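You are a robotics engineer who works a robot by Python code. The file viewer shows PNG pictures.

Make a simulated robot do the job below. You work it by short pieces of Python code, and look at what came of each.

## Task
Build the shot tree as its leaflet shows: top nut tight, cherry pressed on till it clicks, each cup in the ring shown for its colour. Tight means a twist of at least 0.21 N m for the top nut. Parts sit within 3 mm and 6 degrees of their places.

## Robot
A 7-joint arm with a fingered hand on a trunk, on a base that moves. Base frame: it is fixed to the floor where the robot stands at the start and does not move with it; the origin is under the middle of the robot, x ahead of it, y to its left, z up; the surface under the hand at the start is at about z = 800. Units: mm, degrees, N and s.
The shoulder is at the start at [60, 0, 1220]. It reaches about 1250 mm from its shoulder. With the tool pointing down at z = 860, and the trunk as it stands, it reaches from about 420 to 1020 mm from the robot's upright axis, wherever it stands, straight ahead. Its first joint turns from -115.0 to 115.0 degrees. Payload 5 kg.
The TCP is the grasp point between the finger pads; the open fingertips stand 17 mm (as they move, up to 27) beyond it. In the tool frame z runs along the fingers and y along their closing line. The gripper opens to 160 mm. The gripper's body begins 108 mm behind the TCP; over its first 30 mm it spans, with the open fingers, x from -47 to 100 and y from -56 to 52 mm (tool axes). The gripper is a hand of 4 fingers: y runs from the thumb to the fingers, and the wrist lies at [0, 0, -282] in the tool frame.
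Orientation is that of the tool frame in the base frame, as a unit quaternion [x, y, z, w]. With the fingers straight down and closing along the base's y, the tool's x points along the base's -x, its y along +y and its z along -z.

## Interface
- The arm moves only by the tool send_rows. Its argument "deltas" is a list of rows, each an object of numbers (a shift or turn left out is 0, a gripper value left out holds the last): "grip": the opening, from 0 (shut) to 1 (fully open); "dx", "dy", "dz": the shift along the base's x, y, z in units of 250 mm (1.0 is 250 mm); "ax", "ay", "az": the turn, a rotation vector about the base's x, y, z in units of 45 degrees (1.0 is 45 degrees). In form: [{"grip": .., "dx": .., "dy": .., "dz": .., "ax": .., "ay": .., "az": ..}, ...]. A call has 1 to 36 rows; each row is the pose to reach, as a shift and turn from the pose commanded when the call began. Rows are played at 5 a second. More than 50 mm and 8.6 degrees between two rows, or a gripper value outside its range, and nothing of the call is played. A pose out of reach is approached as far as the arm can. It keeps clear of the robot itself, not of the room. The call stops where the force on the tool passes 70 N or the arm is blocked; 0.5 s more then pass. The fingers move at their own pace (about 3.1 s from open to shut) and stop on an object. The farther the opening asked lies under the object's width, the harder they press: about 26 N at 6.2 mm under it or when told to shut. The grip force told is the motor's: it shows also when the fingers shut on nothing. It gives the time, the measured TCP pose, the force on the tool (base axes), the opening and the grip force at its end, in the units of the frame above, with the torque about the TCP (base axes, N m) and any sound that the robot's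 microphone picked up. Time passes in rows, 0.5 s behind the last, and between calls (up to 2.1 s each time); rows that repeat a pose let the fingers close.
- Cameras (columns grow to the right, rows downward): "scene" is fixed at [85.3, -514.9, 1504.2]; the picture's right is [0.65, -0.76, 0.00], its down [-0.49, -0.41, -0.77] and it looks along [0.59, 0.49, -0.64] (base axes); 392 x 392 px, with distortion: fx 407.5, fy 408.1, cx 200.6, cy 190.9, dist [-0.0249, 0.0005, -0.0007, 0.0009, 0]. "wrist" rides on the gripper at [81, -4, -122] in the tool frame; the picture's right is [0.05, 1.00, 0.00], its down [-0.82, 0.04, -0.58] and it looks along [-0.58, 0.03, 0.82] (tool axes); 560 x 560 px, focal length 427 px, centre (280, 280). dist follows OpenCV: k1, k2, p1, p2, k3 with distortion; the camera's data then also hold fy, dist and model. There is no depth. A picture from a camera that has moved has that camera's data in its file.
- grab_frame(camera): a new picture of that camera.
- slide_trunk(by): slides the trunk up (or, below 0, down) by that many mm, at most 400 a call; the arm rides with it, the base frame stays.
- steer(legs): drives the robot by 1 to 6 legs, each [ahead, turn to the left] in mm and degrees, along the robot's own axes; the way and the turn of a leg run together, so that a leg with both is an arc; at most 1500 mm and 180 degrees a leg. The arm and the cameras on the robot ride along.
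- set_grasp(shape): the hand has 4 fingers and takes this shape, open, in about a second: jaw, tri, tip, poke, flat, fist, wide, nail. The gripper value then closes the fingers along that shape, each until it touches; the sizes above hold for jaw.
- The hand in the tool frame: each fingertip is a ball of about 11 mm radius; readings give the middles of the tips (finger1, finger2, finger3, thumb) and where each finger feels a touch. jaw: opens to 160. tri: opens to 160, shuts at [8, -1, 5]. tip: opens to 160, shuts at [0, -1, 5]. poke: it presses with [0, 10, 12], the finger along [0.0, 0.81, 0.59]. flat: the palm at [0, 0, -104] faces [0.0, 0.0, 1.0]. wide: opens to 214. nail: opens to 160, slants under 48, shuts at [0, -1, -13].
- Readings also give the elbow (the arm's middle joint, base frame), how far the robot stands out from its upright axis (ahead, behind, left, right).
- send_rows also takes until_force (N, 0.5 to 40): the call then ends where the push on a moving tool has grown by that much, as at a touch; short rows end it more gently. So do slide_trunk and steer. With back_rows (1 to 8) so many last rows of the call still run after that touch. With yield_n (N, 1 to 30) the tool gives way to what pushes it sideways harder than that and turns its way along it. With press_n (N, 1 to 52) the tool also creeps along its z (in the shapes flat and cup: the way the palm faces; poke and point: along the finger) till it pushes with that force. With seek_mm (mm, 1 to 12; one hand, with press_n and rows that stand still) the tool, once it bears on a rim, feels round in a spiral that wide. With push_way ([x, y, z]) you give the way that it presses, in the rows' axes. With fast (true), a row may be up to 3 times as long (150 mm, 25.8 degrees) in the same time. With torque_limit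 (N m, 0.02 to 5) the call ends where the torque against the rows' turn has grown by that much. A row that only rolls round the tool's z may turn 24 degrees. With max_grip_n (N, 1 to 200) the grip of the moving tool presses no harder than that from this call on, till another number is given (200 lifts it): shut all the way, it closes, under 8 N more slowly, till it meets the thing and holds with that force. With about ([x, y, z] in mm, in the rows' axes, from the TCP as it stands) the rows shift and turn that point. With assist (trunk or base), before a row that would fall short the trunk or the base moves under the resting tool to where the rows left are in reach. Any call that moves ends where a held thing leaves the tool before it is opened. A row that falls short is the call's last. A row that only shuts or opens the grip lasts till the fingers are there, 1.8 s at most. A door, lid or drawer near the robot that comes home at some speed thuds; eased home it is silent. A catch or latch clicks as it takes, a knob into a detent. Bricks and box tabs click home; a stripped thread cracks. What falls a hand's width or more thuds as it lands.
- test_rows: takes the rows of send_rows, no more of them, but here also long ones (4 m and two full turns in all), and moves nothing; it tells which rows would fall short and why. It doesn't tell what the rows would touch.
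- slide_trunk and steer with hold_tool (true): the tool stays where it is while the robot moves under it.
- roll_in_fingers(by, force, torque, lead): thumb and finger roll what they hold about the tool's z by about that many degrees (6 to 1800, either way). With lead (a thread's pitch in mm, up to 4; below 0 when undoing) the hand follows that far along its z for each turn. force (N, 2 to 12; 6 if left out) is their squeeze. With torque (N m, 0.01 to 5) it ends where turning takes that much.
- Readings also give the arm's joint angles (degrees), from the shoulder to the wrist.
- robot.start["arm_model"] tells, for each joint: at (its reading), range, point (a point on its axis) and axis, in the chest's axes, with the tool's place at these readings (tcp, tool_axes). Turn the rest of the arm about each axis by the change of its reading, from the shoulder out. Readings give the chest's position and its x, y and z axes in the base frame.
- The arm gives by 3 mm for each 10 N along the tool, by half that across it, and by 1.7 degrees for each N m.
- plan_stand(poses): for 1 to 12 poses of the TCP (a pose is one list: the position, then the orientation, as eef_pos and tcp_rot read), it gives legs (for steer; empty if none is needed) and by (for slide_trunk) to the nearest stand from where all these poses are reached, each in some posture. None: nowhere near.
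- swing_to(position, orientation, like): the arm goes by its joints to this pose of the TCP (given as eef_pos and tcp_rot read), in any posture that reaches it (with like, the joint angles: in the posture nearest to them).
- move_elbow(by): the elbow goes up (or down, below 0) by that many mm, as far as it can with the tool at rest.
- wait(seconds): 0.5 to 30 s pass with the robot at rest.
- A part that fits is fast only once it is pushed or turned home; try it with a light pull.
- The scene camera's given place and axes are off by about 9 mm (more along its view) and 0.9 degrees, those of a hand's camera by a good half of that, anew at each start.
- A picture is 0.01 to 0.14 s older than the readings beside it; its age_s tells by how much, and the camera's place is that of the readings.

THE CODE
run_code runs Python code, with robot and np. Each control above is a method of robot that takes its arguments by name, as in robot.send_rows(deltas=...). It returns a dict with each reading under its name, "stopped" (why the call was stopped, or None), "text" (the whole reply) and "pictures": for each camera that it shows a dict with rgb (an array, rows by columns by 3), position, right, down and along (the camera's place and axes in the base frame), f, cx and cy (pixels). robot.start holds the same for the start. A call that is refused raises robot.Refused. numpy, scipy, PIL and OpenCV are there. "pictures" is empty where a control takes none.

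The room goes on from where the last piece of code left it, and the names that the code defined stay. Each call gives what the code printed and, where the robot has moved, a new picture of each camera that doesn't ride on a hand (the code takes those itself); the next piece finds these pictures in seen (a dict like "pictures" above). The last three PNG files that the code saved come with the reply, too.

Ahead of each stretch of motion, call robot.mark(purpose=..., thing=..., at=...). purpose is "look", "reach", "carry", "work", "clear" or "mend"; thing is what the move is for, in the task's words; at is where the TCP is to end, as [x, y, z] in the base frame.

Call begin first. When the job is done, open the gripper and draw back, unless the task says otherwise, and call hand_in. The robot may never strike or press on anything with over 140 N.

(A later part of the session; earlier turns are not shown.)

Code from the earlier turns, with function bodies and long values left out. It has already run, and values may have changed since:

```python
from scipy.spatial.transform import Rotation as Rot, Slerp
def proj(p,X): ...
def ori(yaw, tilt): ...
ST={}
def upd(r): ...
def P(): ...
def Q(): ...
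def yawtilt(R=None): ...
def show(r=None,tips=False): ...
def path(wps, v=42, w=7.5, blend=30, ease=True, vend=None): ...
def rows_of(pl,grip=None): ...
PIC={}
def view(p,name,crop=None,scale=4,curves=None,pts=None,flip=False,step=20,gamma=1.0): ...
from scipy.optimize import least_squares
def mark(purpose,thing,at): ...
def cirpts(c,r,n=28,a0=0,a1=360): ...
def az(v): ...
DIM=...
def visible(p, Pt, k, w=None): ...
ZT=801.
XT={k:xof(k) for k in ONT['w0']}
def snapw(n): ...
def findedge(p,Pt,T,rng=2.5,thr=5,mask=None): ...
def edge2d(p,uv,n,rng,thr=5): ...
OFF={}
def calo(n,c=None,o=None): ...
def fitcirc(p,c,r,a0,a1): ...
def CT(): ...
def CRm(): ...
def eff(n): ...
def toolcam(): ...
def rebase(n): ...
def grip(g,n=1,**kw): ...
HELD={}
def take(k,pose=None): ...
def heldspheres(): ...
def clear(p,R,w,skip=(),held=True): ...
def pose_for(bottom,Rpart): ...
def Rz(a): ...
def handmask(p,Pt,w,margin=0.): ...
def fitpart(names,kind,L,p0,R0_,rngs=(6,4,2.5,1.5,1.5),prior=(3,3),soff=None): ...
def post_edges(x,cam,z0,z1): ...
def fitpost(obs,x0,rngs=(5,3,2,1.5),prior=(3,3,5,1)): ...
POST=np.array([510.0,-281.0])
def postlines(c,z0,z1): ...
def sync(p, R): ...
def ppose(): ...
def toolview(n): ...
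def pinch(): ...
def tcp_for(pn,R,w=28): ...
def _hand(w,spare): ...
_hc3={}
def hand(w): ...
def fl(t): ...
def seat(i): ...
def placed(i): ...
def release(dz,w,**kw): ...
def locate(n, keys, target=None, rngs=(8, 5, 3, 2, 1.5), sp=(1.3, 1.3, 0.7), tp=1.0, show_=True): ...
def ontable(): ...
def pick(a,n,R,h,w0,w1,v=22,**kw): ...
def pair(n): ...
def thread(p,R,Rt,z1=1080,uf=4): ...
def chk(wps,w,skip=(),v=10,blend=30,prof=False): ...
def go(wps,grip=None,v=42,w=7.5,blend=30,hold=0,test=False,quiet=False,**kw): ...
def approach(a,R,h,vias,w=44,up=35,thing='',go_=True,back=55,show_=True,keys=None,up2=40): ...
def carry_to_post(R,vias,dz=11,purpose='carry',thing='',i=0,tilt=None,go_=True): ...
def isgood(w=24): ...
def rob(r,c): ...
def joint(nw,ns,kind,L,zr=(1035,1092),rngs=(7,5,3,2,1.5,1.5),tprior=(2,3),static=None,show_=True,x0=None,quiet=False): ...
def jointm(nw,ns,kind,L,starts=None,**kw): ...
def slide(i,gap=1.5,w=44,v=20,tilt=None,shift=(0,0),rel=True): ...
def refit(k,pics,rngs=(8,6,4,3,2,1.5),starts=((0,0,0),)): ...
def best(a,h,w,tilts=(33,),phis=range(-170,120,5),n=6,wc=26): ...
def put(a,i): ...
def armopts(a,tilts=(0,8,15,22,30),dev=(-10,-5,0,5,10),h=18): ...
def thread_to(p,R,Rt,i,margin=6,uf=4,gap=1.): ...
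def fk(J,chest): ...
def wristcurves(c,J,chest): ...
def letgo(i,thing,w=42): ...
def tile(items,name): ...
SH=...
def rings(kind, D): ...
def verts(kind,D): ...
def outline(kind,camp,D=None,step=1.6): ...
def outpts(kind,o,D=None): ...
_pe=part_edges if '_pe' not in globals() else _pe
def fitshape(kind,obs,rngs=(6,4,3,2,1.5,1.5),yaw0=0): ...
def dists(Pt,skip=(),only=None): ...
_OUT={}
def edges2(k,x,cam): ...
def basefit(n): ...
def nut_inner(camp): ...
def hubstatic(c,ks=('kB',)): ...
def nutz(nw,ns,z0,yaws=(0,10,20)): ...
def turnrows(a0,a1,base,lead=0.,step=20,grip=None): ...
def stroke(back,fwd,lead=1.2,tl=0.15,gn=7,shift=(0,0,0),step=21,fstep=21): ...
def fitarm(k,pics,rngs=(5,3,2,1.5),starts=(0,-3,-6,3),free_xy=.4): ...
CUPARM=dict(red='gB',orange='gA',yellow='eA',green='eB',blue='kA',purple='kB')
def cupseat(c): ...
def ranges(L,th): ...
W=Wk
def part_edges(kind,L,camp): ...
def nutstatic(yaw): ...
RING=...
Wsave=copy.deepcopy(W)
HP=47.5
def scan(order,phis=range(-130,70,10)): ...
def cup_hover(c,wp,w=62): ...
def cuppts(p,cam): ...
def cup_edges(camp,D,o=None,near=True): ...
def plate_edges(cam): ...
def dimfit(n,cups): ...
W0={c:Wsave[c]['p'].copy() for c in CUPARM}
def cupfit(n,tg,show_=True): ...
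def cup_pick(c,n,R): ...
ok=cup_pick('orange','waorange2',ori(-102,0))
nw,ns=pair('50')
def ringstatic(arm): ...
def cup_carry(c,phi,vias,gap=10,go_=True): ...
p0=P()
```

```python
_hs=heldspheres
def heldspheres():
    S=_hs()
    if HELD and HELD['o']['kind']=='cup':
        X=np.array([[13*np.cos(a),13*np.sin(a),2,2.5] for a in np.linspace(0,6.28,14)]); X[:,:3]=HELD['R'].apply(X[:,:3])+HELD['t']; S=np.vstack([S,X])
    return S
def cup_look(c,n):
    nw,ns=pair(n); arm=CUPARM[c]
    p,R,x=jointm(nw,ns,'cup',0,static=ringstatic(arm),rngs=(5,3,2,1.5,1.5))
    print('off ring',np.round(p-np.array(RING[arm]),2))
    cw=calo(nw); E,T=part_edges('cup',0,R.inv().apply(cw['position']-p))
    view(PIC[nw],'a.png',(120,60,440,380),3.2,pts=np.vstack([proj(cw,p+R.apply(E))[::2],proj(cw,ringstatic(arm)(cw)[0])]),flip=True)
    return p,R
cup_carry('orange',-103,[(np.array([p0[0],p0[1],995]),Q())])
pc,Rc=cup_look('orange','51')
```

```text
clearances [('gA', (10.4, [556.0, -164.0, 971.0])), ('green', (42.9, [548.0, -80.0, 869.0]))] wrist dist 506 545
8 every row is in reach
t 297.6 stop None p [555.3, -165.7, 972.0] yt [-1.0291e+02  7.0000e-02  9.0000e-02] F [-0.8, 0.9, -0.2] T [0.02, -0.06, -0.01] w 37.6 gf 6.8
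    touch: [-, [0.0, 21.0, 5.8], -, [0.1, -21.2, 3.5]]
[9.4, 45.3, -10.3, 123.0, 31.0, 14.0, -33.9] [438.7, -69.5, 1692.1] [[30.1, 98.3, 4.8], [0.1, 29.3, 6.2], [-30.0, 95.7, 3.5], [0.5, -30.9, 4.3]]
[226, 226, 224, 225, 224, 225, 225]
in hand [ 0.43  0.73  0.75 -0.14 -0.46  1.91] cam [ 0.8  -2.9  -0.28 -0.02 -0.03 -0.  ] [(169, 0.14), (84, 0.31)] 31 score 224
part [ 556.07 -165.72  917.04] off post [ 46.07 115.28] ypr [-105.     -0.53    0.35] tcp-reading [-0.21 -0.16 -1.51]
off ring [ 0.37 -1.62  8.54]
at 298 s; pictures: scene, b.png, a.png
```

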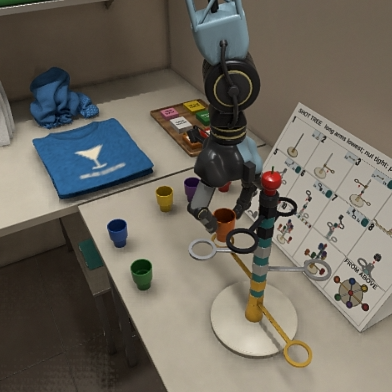

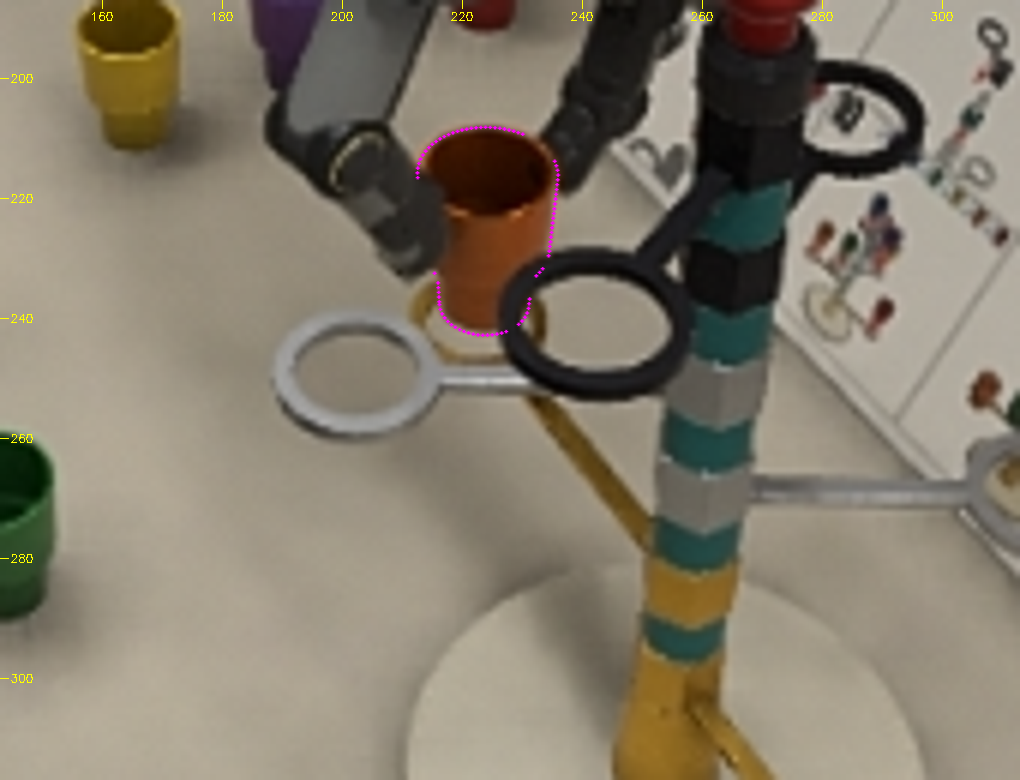

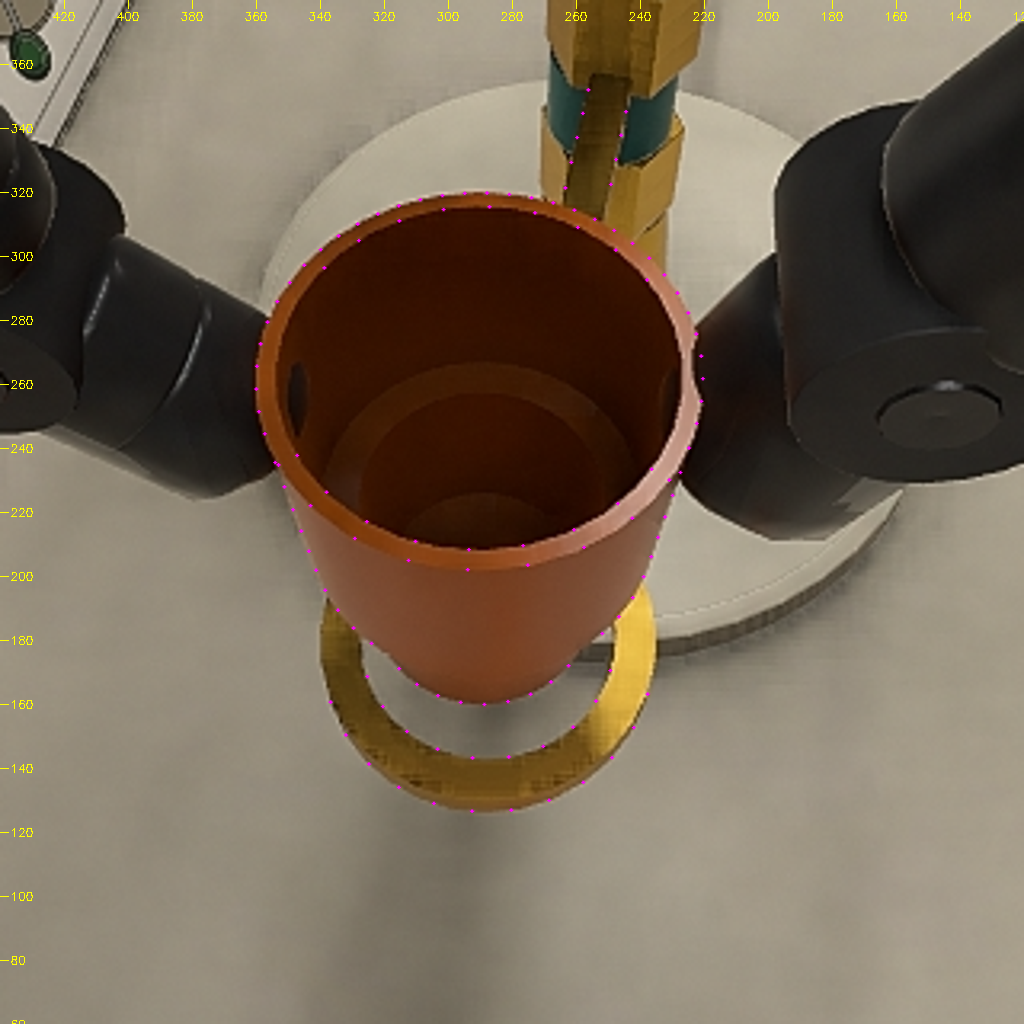

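```python
_hand_old=hand
def hand(w):
    # spare fingers: both the open and the sunk pose while a cup is held
    H=_hand_old(w)
    if HELD and HELD['o']['kind']=='cup' and SPARE:
        key=('c',int(round(w/2)*2))
        if key not in _hc3: _hc3[key]=np.vstack([H,_hand(key[1],(96,4.5))[36:72]])
        return _hc3[key]
    return H
SPARE=True
def cup_lower(c,p,R,f=2.5):
    sync(p,R); ring=np.array(RING[CUPARM[c]]); Rp=Rot.from_euler('z',R.as_euler('ZYX')[0])
    A=pose_for(ring+[0,0,1],Rp); B=pose_for(ring+[0,0,-23],Rp); C=pose_for(ring+[0,0,-27.5],Rp)
    print('clear',clear(*B,40,(CUPARM[c],)),clear(*B,62,(CUPARM[c],)))
    pl=path([A,B],v=5,blend=3,ease=False); pl+=[(B[0]+(C[0]-B[0])*t,B[1],0) for t in (.4,.7,1)]
    mark('carry',c+' cup',pose_for(ring-[0,0,25.7],Rp)[0])
    r=upd(robot.send_rows(deltas=rows_of(pl),until_force=f)); show(r); print('foot',np.round(ppose()[0]-ring,1))
cup_lower('orange',pc,Rc)
pc,Rc=cup_look('orange','52')
```

```text
clear (27.2, 'eB') (25.3, 'eB')
t 300.6 stop stopped in row 10: the force on the tool changed by as much as was asked; the commanded pose now lies on the row's line, as far along as the tool got p [555.3, -163.9, 935.8] yt [-103.07   -0.12   -0.34] F [0.7, -1.0, 1.2] T [0.01, -0.03, 0.0] w 38.0 gf 6.8
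    touch: [-, [-0.2, 21.2, 6.0], -, [0.2, -21.1, 3.4]]
    stopped in row 10: the force on the tool changed by as much as was asked; the commanded pose now lies on the row's line, as far along as the tool got
foot [  0.    0.5 -27.7]
[224, 223, 224, 224, 226, 225, 226]
in hand [ 0.85  0.11 -2.15  0.44  0.55  0.6 ] cam [ 0.51 -0.9  -0.51  0.04 -0.01 -0.  ] [(172, 0.18), (81, 0.23)] 31 score 224
part [ 556.01 -162.03  880.85] off post [ 46.01 118.97] ypr [-105.79    0.33   -0.32] tcp-reading [-0.24  0.74 -2.15]
off ring [  0.31   2.07 -27.65]
at 301 s; pictures: scene, b.png, a.png
```

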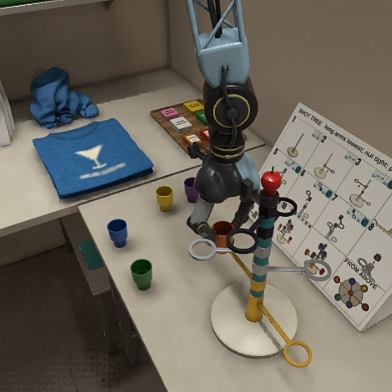

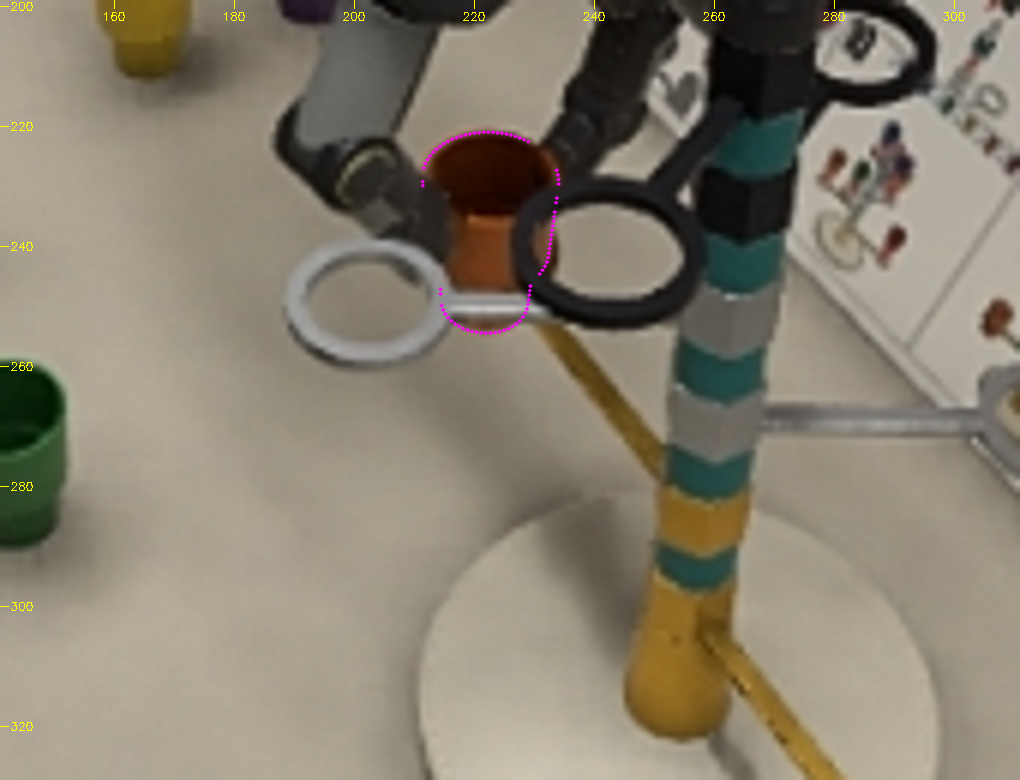

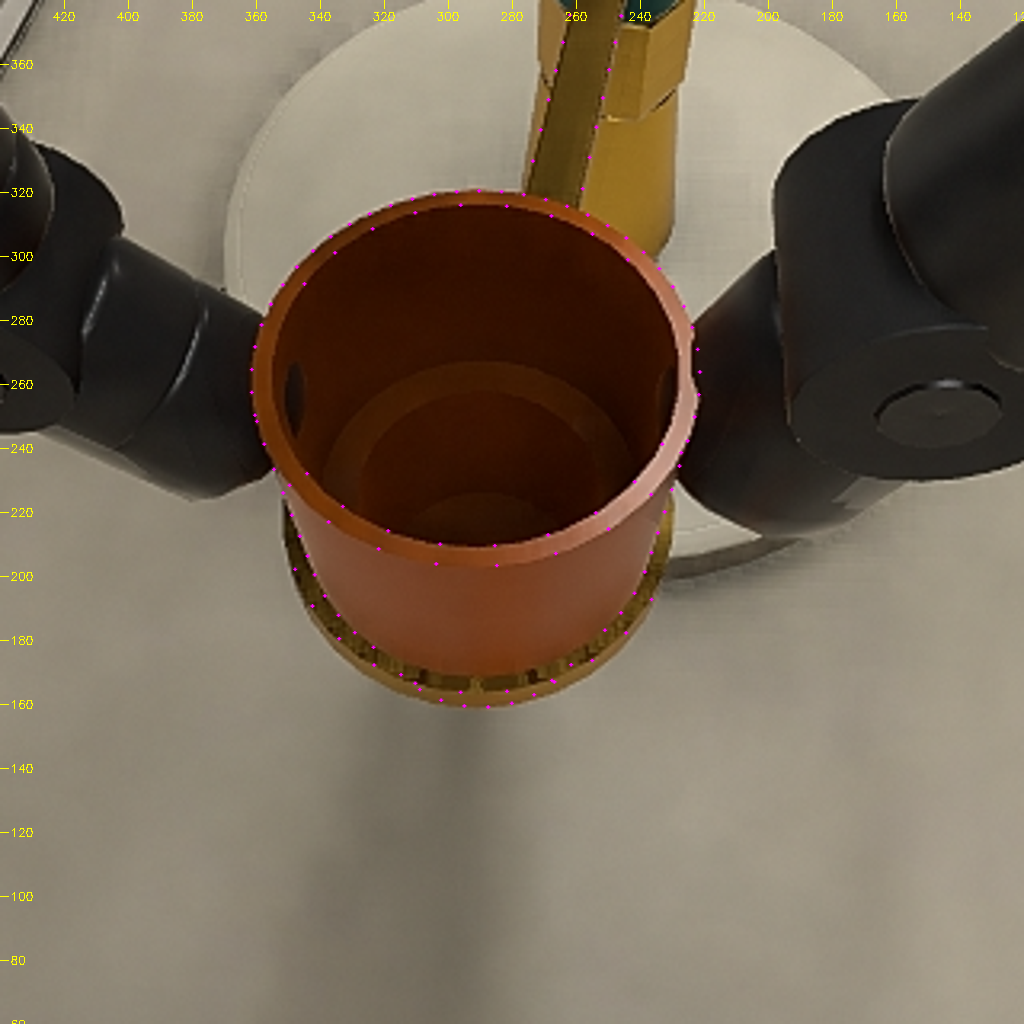

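```python
def cup_free(c):
    mark('clear',c+' cup',P()+[0,0,50]); r=grip(62/160)
    HELD.clear(); W[c]=dict(kind='cup',p=np.array(RING[CUPARM[c]])-[0,0,25.7],on_table=False)
    return ST['gripper_width']>55
def cup_hover(c,phi,vias,w=62,rise=55,go_=True,pre=None):
    R=ori(phi,0); pg=tcp_for(W[c]['p']+[0,0,HP],R)
    wp=[(P()+[0,0,rise],Q())]+list(vias)+[(pg+[0,0,80],R),(pg+[0,0,38],R)]
    chk(wp,w); ok=go(wp,test=True)
    if not(ok and go_): return
    if pre and not cup_free(pre): return
    mark('reach',c+' cup',pg); go(wp,grip=w/160); print(ST['joint angles'],ST['elbow'])
    n='wa'+c; snapw(n); cupfit(n,c); return n
H_=dict(HELD); HELD.clear(); W['orange']=dict(kind='cup',p=np.array(RING['gA'])-[0,0,25.7],on_table=False)
n=cup_hover('yellow',-62,[],pre='orange',rise=60)
```

```text
clearances [('orange', (7.0, [555.0, -164.0, 941.0])), ('yellow', (22.5, [635.0, 85.0, 891.0])), ('purple', (92.0, [607.0, -2.0, 955.0]))] wrist dist 533 614
10 every row is in reach
t 302.2 stop None p [555.4, -163.9, 935.3] yt [-103.07   -0.11   -0.5 ] F [-0.5, -0.4, -0.5] T [0.0, 0.01, 0.05] w 61.1 gf 0.1
    mean force: [0.04, -0.04, 0.75]
   tips [[30.1, 124.7, -16.4], [-0.8, 41.4, 6.8], [-30.7, 124.7, -15.1], [0.3, -42.8, 3.7]] J [11.7, 49.3, -7.5, 121.6, 31.5, 11.2, -34.6]
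t 304.8 stop None p [634.5, 85.6, 890.7] yt [-6.185e+01  4.000e-02  1.600e-01] F [-0.1, 0.5, -0.2] T [-0.02, -0.04, 0.02] w 61.1 gf 0.1
[-13.5, 56.3, -6.0, 111.4, 22.1, 13.4, -39.5] [492.0, 98.0, 1613.4]
[469, 428, 366, 363, 469, 226, 370, 320, 362, 228, 363, 251, 328]
cam [-0.15 -0.18  0.27 -0.09  0.17 -0.01] {'yellow': [-0.7, -0.0], 'purple': [0.5, 0.3], 'red': [0.3, -0.1]} [203, 163, 145]
at 305 s; pictures: scene, a.png
```

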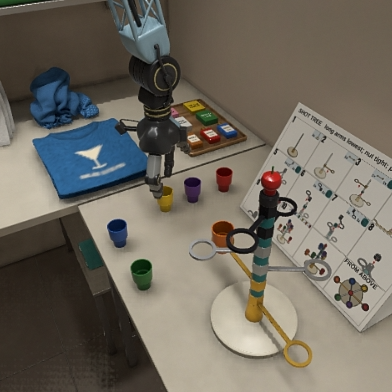

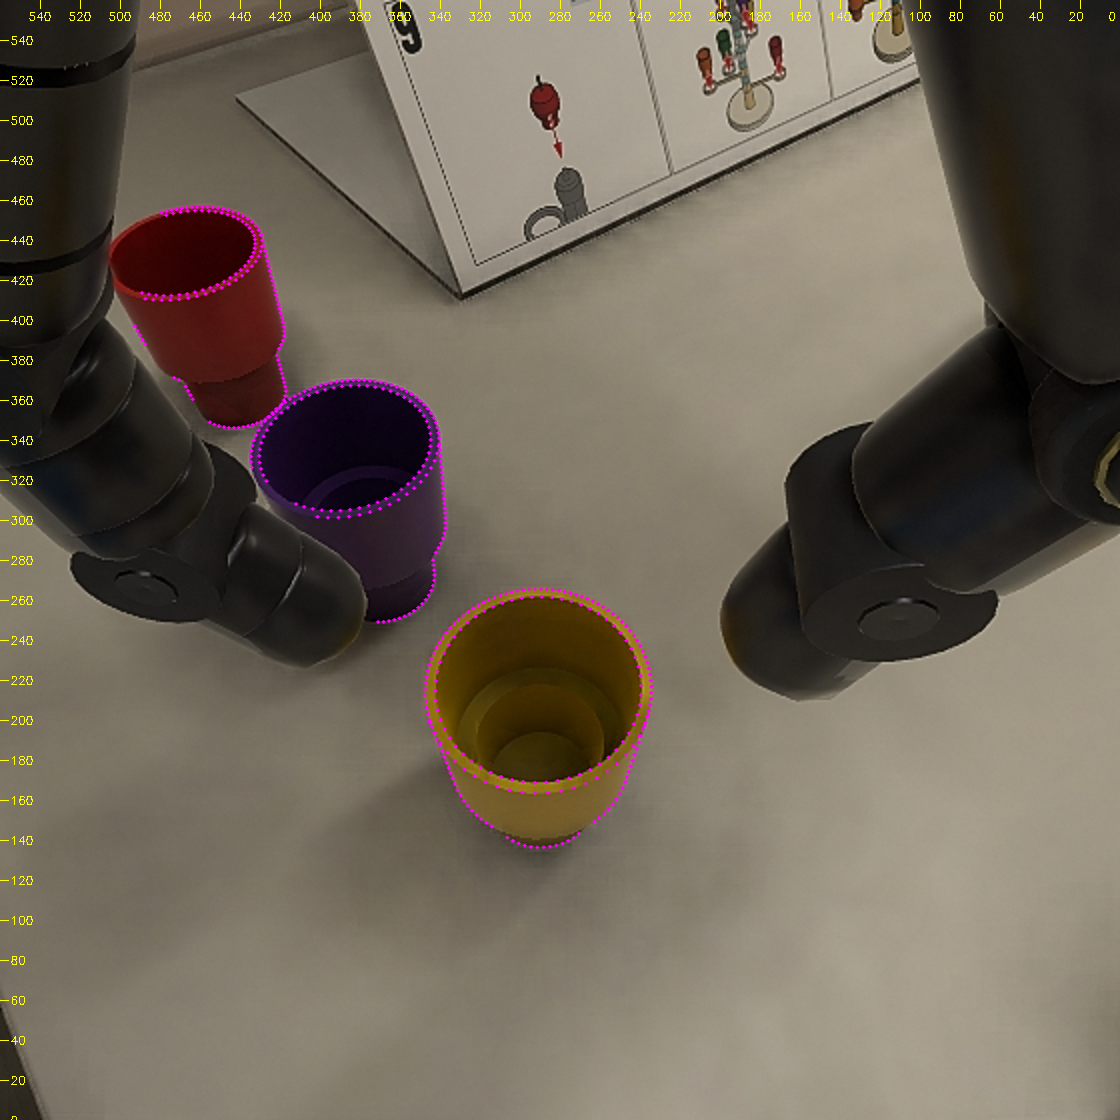

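```python
def cup_pick(c,n,R):
    mark('reach',c+' cup',tcp_for(W[c]['p']+[0,0,HP],R))
    pg=pick(c,n,R,HP,62,36,max_grip_n=6)
    W[c]['beta']=yawtilt(R)[0]
    if abs(ST['gripper_width']-40)<4 and ST['finger_force']>3 and ST['stopped'] is None: take(c,(pg,R)); return True
    return False
ok=cup_pick('yellow','wayellow',ori(-62,0)); print(ok)
if ok:
    p0=P()
    ring=np.array(RING['eA'])
    for ph in (-90,-95,-100,-105):
        print(ph,[clear(*pose_for(ring+[0,0,z],Rz(ph)),w,('eA',)) for z in(-25.7,0,30,60,100) for w in (40,62)])
    for vias in [[(p0+[0,0,80],Q()),(np.array([625,-150,1125]),ori(-90,0)),(np.array([615,-340,1130]),ori(-97,0))],
                 [(p0+[0,0,80],Q()),(np.array([640,-170,1125]),ori(-90,0)),(np.array([630,-345,1125]),ori(-97,0))]]:
        cup_carry('yellow',-97,vias,go_=False)
```

```text
rebase by [-1.52 -0.13  0.86]
step [  1.8  -0.4 -38.7] (26.3, 'purple') (26.4, 'purple')
t 307.0 stop None p [637.0, 85.0, 853.2] yt [-6.185e+01  4.000e-02  1.600e-01] F [-0.1, 0.2, 0.2] T [0.01, 0.0, 0.0] w 39.1 gf 6.1
    touch: [-, [1.1, 19.9, 6.7], -, [-1.7, -22.6, 3.1]]
   tips [[30.6, 115.2, -6.0], [0.1, 27.7, 6.0], [-29.4, 115.8, -7.3], [0.0, -33.1, 4.0]] J [-12.4, 60.6, -4.7, 109.0, 22.0, 11.2, -39.6]
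True
-90 [(22.2, 'kB'), (22.2, 'kB'), (22.0, 'cherry'), (22.0, 'cherry'), (22.2, 'cherry'), (22.2, 'cherry'), (34.0, 'cherry'), (34.0, 'cherry'), (45.9, 'cherry'), (46.4, 'cherry')]
-95 [(20.7, 'kB'), (20.7, 'kB'), (20.5, 'cherry'), (20.5, 'cherry'), (20.7, 'cherry'), (20.7, 'cherry'), (32.8, 'cherry'), (32.8, 'cherry'), (40.4, 'cherry'), (40.5, 'cherry')]
-100 [(19.8, 'kB'), (19.8, 'kB'), (19.6, 'cherry'), (19.6, 'cherry'), (19.8, 'cherry'), (19.8, 'cherry'), (32.1, 'cherry'), (32.1, 'cherry'), (34.9, 'cherry'), (34.5, 'cherry')]
-105 [(19.5, 'kB'), (19.5, 'kB'), (19.3, 'cherry'), (19.3, 'cherry'), (19.5, 'cherry'), (19.5, 'cherry'), (29.4, 'nut'), (28.2, 'nut'), (29.5, 'cherry'), (28.7, 'cherry')]
clearances [('eA', (10.2, [573.0, -359.0, 1015.0])), ('purple', (20.4, [637.0, 85.0, 858.0])), ('cherry', (20.4, [574.0, -359.0, 1035.0])), ('kA', (34.1, [620.0, -247.0, 1128.0]))] wrist dist 574 646
18 every row is in reach
clearances [('eA', (10.2, [573.0, -359.0, 1015.0])), ('purple', (20.4, [637.0, 85.0, 858.0])), ('cherry', (20.6, [574.0, -359.0, 1035.0])), ('kA', (34.1, [634.0, -275.0, 1125.0]))] wrist dist 583 660
18 every row is in reach
at 307 s; pictures: scene
```

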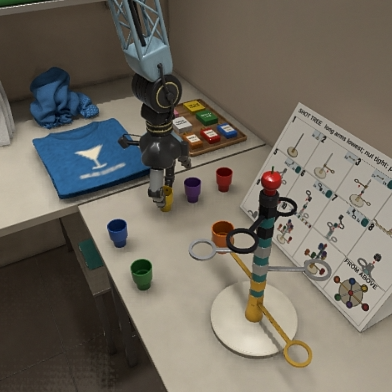

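```python
cup_carry('yellow',-93,[(p0+[0,0,85],Q()),(np.array([628,-160,1125]),ori(-86,0)),(np.array([618,-342,1130]),ori(-93,0))])
pc,Rc=cup_look('yellow','53')
```

```text
clearances [('eA', (10.2, [573.0, -359.0, 1015.0])), ('purple', (20.4, [637.0, 85.0, 858.0])), ('cherry', (21.4, [574.0, -359.0, 1035.0])), ('kA', (35.4, [624.0, -242.0, 1127.0]))] wrist dist 576 650
18 every row is in reach
t 311.1 stop None p [572.6, -358.6, 1014.3] yt [-9.292e+01 -8.000e-02 -8.000e-02] F [0.7, 0.7, -0.4] T [-0.03, 0.03, 0.03] w 39.1 gf 6.1
    touch: [-, [1.1, 19.8, 5.9], -, [-1.4, -23.4, 3.3]]
[23.0, 46.5, -15.3, 108.6, 24.1, 28.2, -52.4] [416.1, -165.5, 1683.5] [[30.5, 94.7, 4.6], [0.1, 27.7, 6.0], [-29.9, 101.8, 1.6], [0.0, -33.1, 4.0]]
[247, 250, 247, 249, 248, 246, 247]
in hand [ 0.23  0.22 -0.93 -0.74 -0.46 -0.6 ] cam [ 0.8  -1.87  0.28 -0.09 -0.01  0.25] [(181, 0.13), (66, 0.15)] 50 score 248
part [ 572.43 -359.31  962.16] off post [ 62.43 -78.31] ypr [-92.06  -0.4    0.67] tcp-reading [-0.35 -0.98 -0.37]
off ring [-0.77 -0.41  9.96]
at 311 s; pictures: scene, b.png, a.png
```

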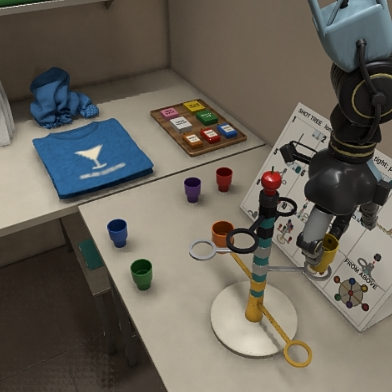

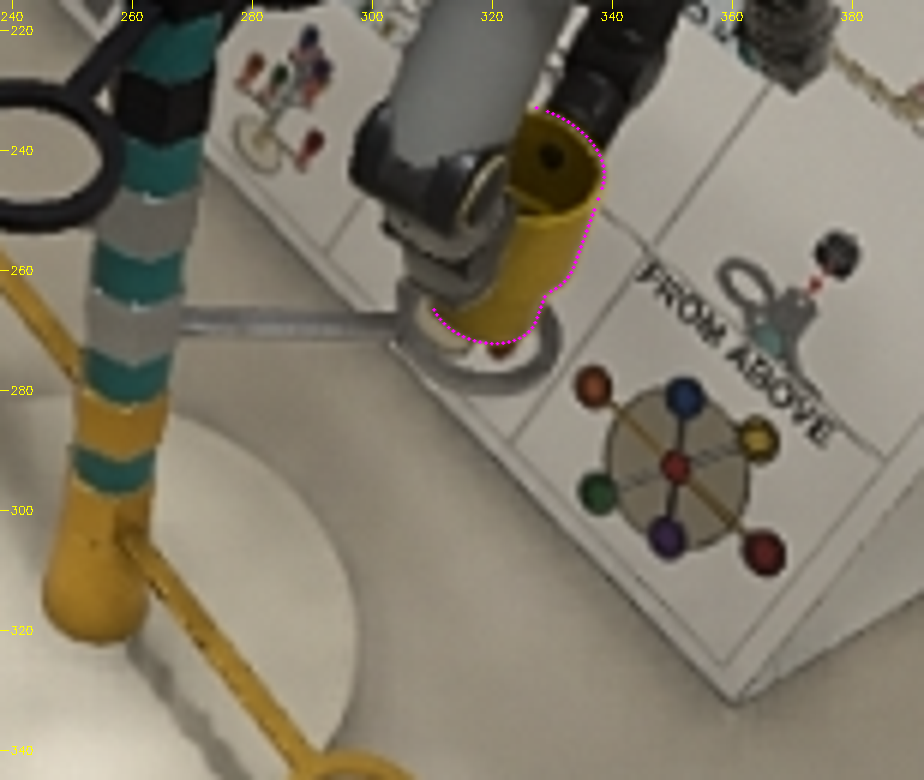

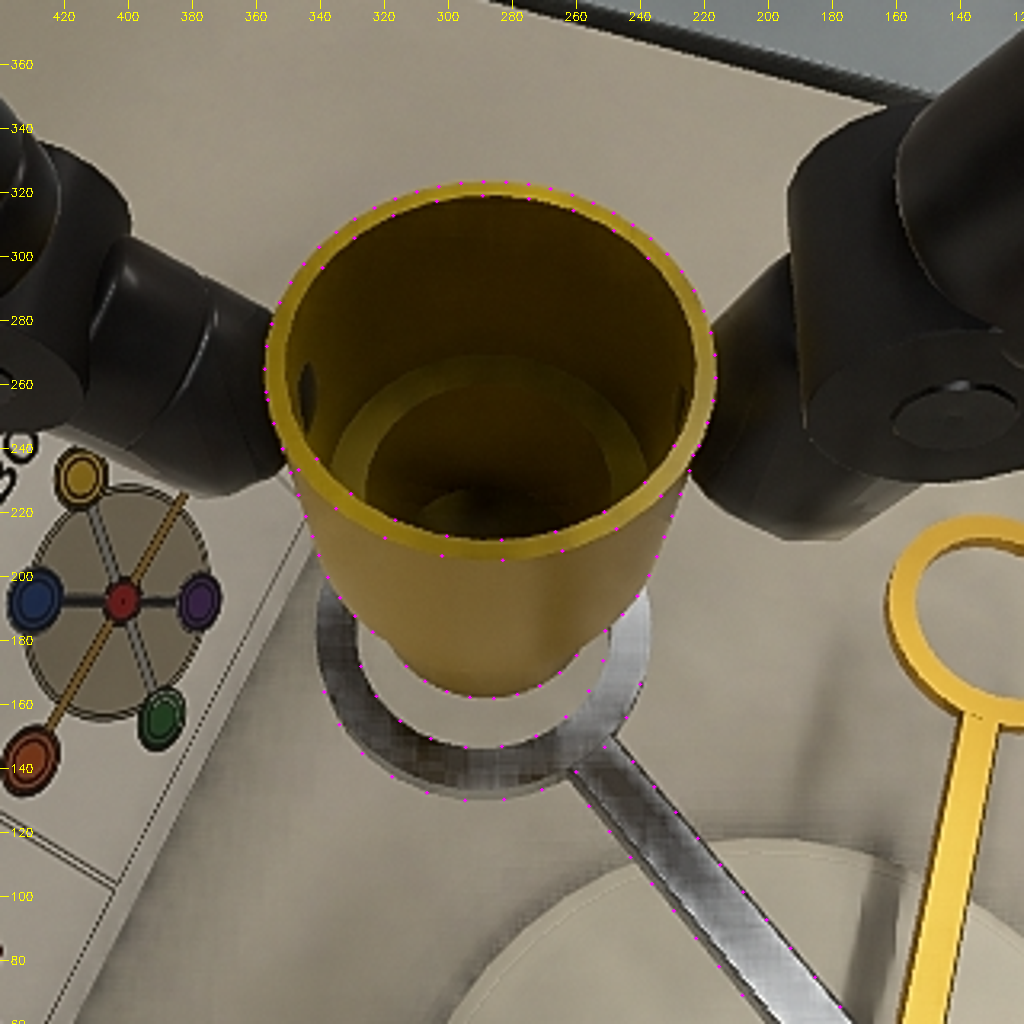

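```python
cup_lower('yellow',pc,Rc)
pc,Rc=cup_look('yellow','54')
H_=dict(HELD); HELD.clear(); W['yellow']=dict(kind='cup',p=np.array(RING['eA'])-[0,0,25.7],on_table=False)
cup_hover('green',-76,[(np.array([612,-335,1095]),Q()),(np.array([612,-180,1100]),ori(-88,0)),(np.array([460,-60,1020]),ori(-77,0))],rise=70,go_=False)
cup_hover('green',-76,[(np.array([605,-335,1100]),Q()),(np.array([600,-170,1100]),ori(-88,0))],rise=70,go_=False)
```

```text
clear (23.2, 'nut') (23.2, 'nut')
t 313.9 stop stopped in row 10: the force on the tool changed by as much as was asked; the commanded pose now lies on the row's line, as far along as the tool got p [574.9, -359.3, 978.5] yt [-92.92  -0.4   -0.25] F [0.6, -1.1, 0.6] T [0.01, -0.04, 0.0] w 38.6 gf 5.7
    touch: [-, [1.9, 21.1, 5.7], -, [-0.6, -21.7, 2.8]]
    stopped in row 10: the force on the tool changed by as much as was asked; the commanded pose now lies on the row's line, as far along as the tool got
foot [  1.4  -0.8 -25.8]
[213, 213, 168, 167, 207, 148, 213]
in hand [ 1.22  0.08 -0.89  1.1   0.11  1.13] cam [ 0.63 -0.48 -1.15 -0.01 -0.06  0.02] [(173, 0.12), (59, 0.36)] 30 score 213
part [ 574.26 -358.2   925.22] off post [ 64.26 -77.2 ] ypr [-93.1    0.15  -0.53] tcp-reading [-0.54  0.19 -2.04]
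off ring [  1.06   0.7  -26.98]
clearances [('cherry', (1.5, [612.0, -278.0, 1097.0])), ('yellow', (6.8, [575.0, -359.0, 983.0])), ('green', (22.5, [427.0, -54.0, 891.0])), ('nut', (34.4, [590.0, -349.0, 1068.0]))] wrist dist 403 642
17 every row is in reach
clearances [('cherry', (-6.5, [603.0, -277.0, 1100.0])), ('yellow', (6.8, [575.0, -359.0, 983.0])), ('green', (22.5, [427.0, -54.0, 891.0])), ('eB', (53.0, [518.0, -115.0, 1021.0]))] wrist dist 408 639
16 every row is in reach
at 314 s; pictures: scene, b.png, a.png
```

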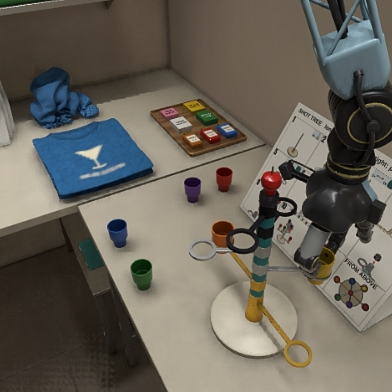

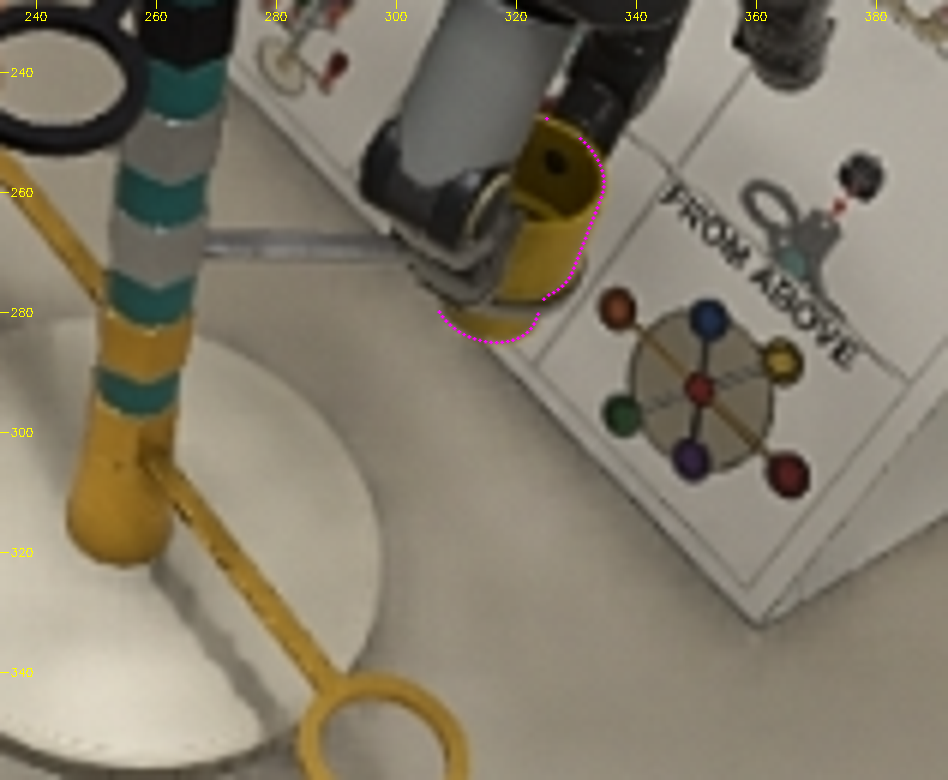

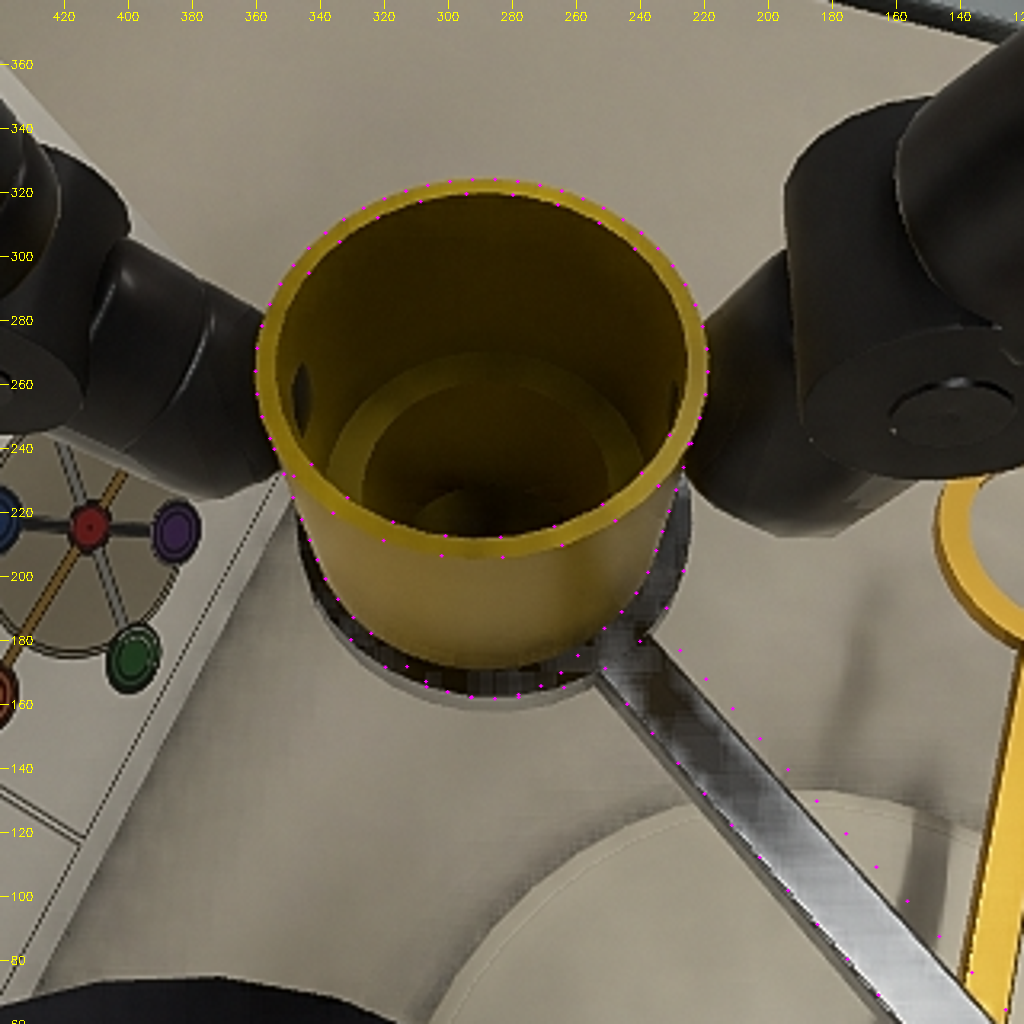

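```python
cup_hover('green',-76,[(np.array([640,-335,1100]),Q()),(np.array([636,-180,1100]),ori(-88,0))],rise=70,go_=False)
cup_hover('green',-76,[(np.array([642,-330,1095]),Q()),(np.array([632,-190,1095]),ori(-86,0)),(np.array([470,-70,1010]),ori(-77,0))],rise=70,go_=False)
cup_hover('green',-76,[(np.array([545,-315,1215]),ori(-90,0)),(np.array([465,-160,1200]),ori(-80,0))],rise=190,go_=False)
```

```text
clearances [('yellow', (6.8, [575.0, -359.0, 983.0])), ('green', (22.5, [427.0, -54.0, 891.0])), ('cherry', (23.3, [575.0, -359.0, 1023.0])), ('nut', (37.6, [596.0, -351.0, 1065.0]))] wrist dist 409 664
17 every row is in reach
clearances [('yellow', (6.8, [575.0, -359.0, 983.0])), ('green', (22.5, [427.0, -54.0, 891.0])), ('cherry', (23.3, [575.0, -359.0, 1023.0])), ('kA', (34.6, [636.0, -242.0, 1095.0]))] wrist dist 406 663
17 every row is in reach
clearances [('yellow', (6.8, [575.0, -359.0, 983.0])), ('green', (22.5, [427.0, -54.0, 891.0])), ('cherry', (23.3, [575.0, -359.0, 1023.0])), ('orange', (71.5, [431.0, -65.0, 960.0]))] wrist dist 395 639
20 every row is in reach
at 314 s; pictures: scene
```

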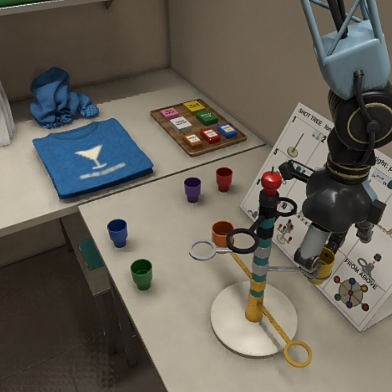

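```python
n=cup_hover('green',-76,[(np.array([640,-335,1103]),Q()),(np.array([636,-180,1103]),ori(-88,0))],rise=70,pre='yellow')
```

```text
clearances [('yellow', (6.8, [575.0, -359.0, 983.0])), ('green', (22.5, [427.0, -54.0, 891.0])), ('cherry', (23.3, [575.0, -359.0, 1023.0])), ('nut', (37.7, [596.0, -352.0, 1066.0]))] wrist dist 409 664
17 every row is in reach
t 315.5 stop None p [574.9, -359.3, 978.2] yt [-92.91  -0.47  -0.5 ] F [-0.4, -1.1, -0.1] T [-0.01, 0.03, 0.0] w 61.4 gf 0.2
    mean force: [-0.11, -0.16, 0.32]
   tips [[29.8, 119.1, -9.8], [0.3, 40.9, 7.4], [-30.5, 124.5, -14.6], [-0.1, -44.4, 5.0]] J [24.3, 50.1, -13.6, 107.2, 24.7, 26.2, -52.8]
t 319.4 stop None p [427.2, -53.3, 891.6] yt [-7.587e+01 -1.600e-01  2.000e-02] F [-0.1, -0.8, -0.5] T [-0.03, 0.01, -0.02] w 61.2 gf 0.0
[15.5, 53.9, 6.9, 138.8, 23.7, -13.6, -48.6] [477.9, -107.1, 1632.5]
[224, 224, 115, 224, 129, 134, 130, 130, 120, 121, 110, 118, 126]
cam [ 1.24 -2.58 -0.43  0.24  0.12 -0.02] {'green': [0.3, -2.3]} [202]
at 319 s; pictures: scene, a.png
```

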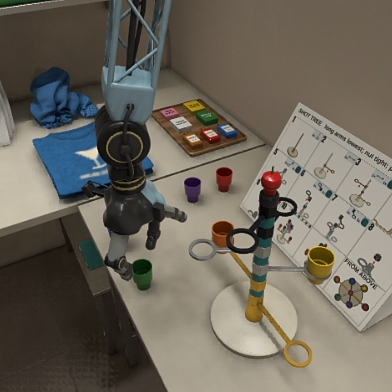

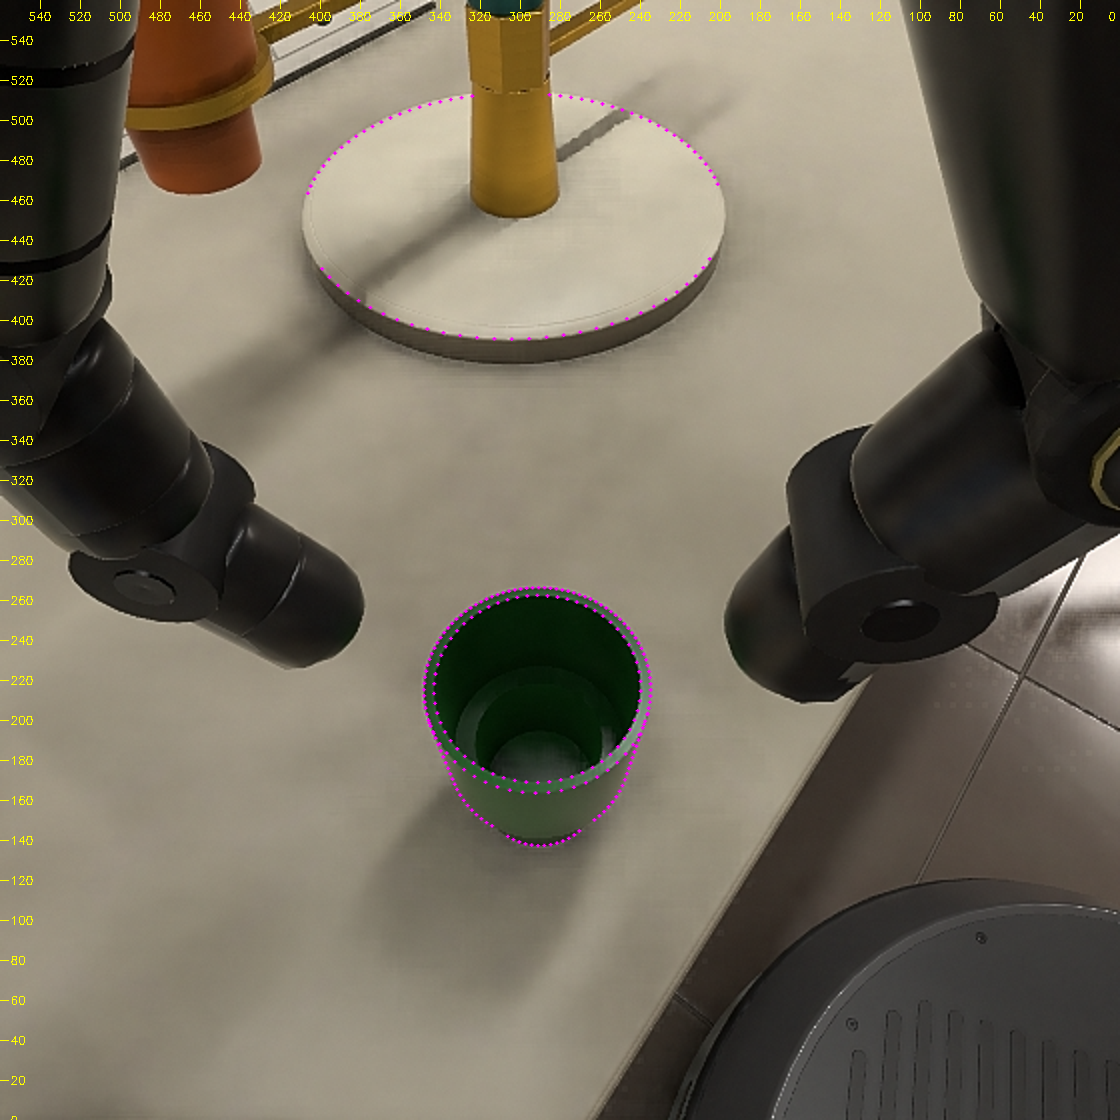

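```python
ok=cup_pick('green','wagreen',ori(-76,0)); print(ok)
if ok:
    p0=P()
    ring=np.array(RING['eB'])
    for ph in (-85,-80,-75,-70,-65,-60):
        print(ph,[clear(*pose_for(ring+[0,0,z],Rz(ph)),w,('eB',)) for z in(-25.7,0,30,60) for w in (40,62)])
    cup_carry('green',-73,[(p0+[0,0,70],Q()),(np.array([434,-95,1085]),ori(-74,0))],go_=False)
```

```text
rebase by [-1.6  -2.58 -0.61]
step [  1.7  -0.4 -38.1] (58.8, 'eB') (58.8, 'eB')
t 321.8 stop None p [428.9, -54.2, 852.6] yt [-7.61e+01  2.50e-01  5.00e-02] F [-0.4, 0.3, -0.7] T [-0.02, -0.02, 0.0] w 40.5 gf 6.4
    touch: [-, [0.0, 22.1, 4.6], -, [0.5, -22.2, 3.0]]
   tips [[29.2, 107.5, -1.1], [0.2, 29.8, 6.0], [-29.5, 111.1, -3.5], [0.3, -33.2, 3.8]] J [15.9, 59.3, 7.2, 136.2, 22.6, -16.7, -47.9]
True
-85 [(15.7, 'kA'), (15.7, 'kA'), (23.9, 'kA'), (23.9, 'kA'), (25.1, 'cherry'), (25.1, 'cherry'), (30.2, 'cherry'), (30.2, 'cherry')]
-80 [(25.6, 'kA'), (25.6, 'kA'), (29.4, 'cherry'), (29.4, 'cherry'), (30.5, 'cherry'), (30.5, 'cherry'), (37.2, 'cherry'), (37.2, 'cherry')]
-75 [(28.9, 'cherry'), (28.9, 'cherry'), (33.2, 'cherry'), (33.2, 'cherry'), (36.0, 'cherry'), (36.0, 'cherry'), (40.4, 'kB'), (40.4, 'kB')]
-70 [(25.6, 'cherry'), (25.6, 'cherry'), (33.3, 'cherry'), (33.3, 'cherry'), (39.4, 'kB'), (40.0, 'kB'), (40.1, 'kB'), (40.1, 'kB')]
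-65 [(22.9, 'cherry'), (22.9, 'cherry'), (31.1, 'cherry'), (31.1, 'cherry'), (35.7, 'kB'), (35.6, 'kB'), (40.0, 'kB'), (40.0, 'kB')]
-60 [(21.0, 'cherry'), (21.0, 'cherry'), (29.0, 'kB'), (29.6, 'kB'), (31.8, 'kB'), (31.2, 'kB'), (39.8, 'kB'), (37.7, 'kB')]
clearances [('eB', (10.7, [448.0, -202.0, 1060.0])), ('blue', (55.7, [429.0, -54.0, 857.0])), ('orange', (66.5, [430.0, -65.0, 964.0]))] wrist dist 385 438
10 every row is in reach
at 322 s; pictures: scene
```

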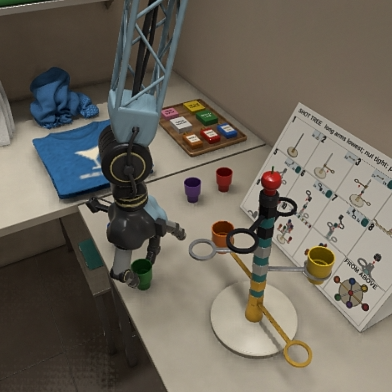

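```python
cup_carry('green',-75,[(p0+[0,0,70],Q()),(np.array([436,-110,1088]),ori(-75,0))])
pc,Rc=cup_look('green','55')
```

```text
clearances [('eB', (10.7, [448.0, -202.0, 1060.0])), ('blue', (55.7, [429.0, -54.0, 858.0])), ('orange', (62.6, [431.0, -68.0, 964.0]))] wrist dist 388 438
10 every row is in reach
t 324.3 stop None p [449.8, -201.2, 1059.0] yt [-7.489e+01 -2.000e-02 -1.600e-01] F [-0.7, 0.3, -0.8] T [-0.02, 0.01, -0.03] w 40.3 gf 6.2
    touch: [-, [-0.1, 22.1, 6.4], -, [0.6, -22.0, 3.9]]
[20.2, 30.7, -8.1, 136.1, 16.6, 14.3, -58.4] [328.6, -106.6, 1778.1] [[29.8, 100.4, 3.3], [0.2, 29.8, 6.0], [-29.8, 93.8, 4.7], [0.3, -33.2, 3.8]]
[230, 230, 229, 229, 230, 230, 229]
in hand [ 0.47  0.05 -0.33  0.45  0.07 -1.79] cam [-0.01 -1.6   0.86 -0.07 -0.01  0.  ] [(174, 0.13), (73, 0.17)] 23 score 230
part [ 446.96 -202.69 1007.64] off post [-63.04  78.31] ypr [-73.23   0.13  -0.59] tcp-reading [-2.62 -1.97  1.01]
off ring [-1.04 -0.69 10.84]
at 324 s; pictures: scene, b.png, a.png
```

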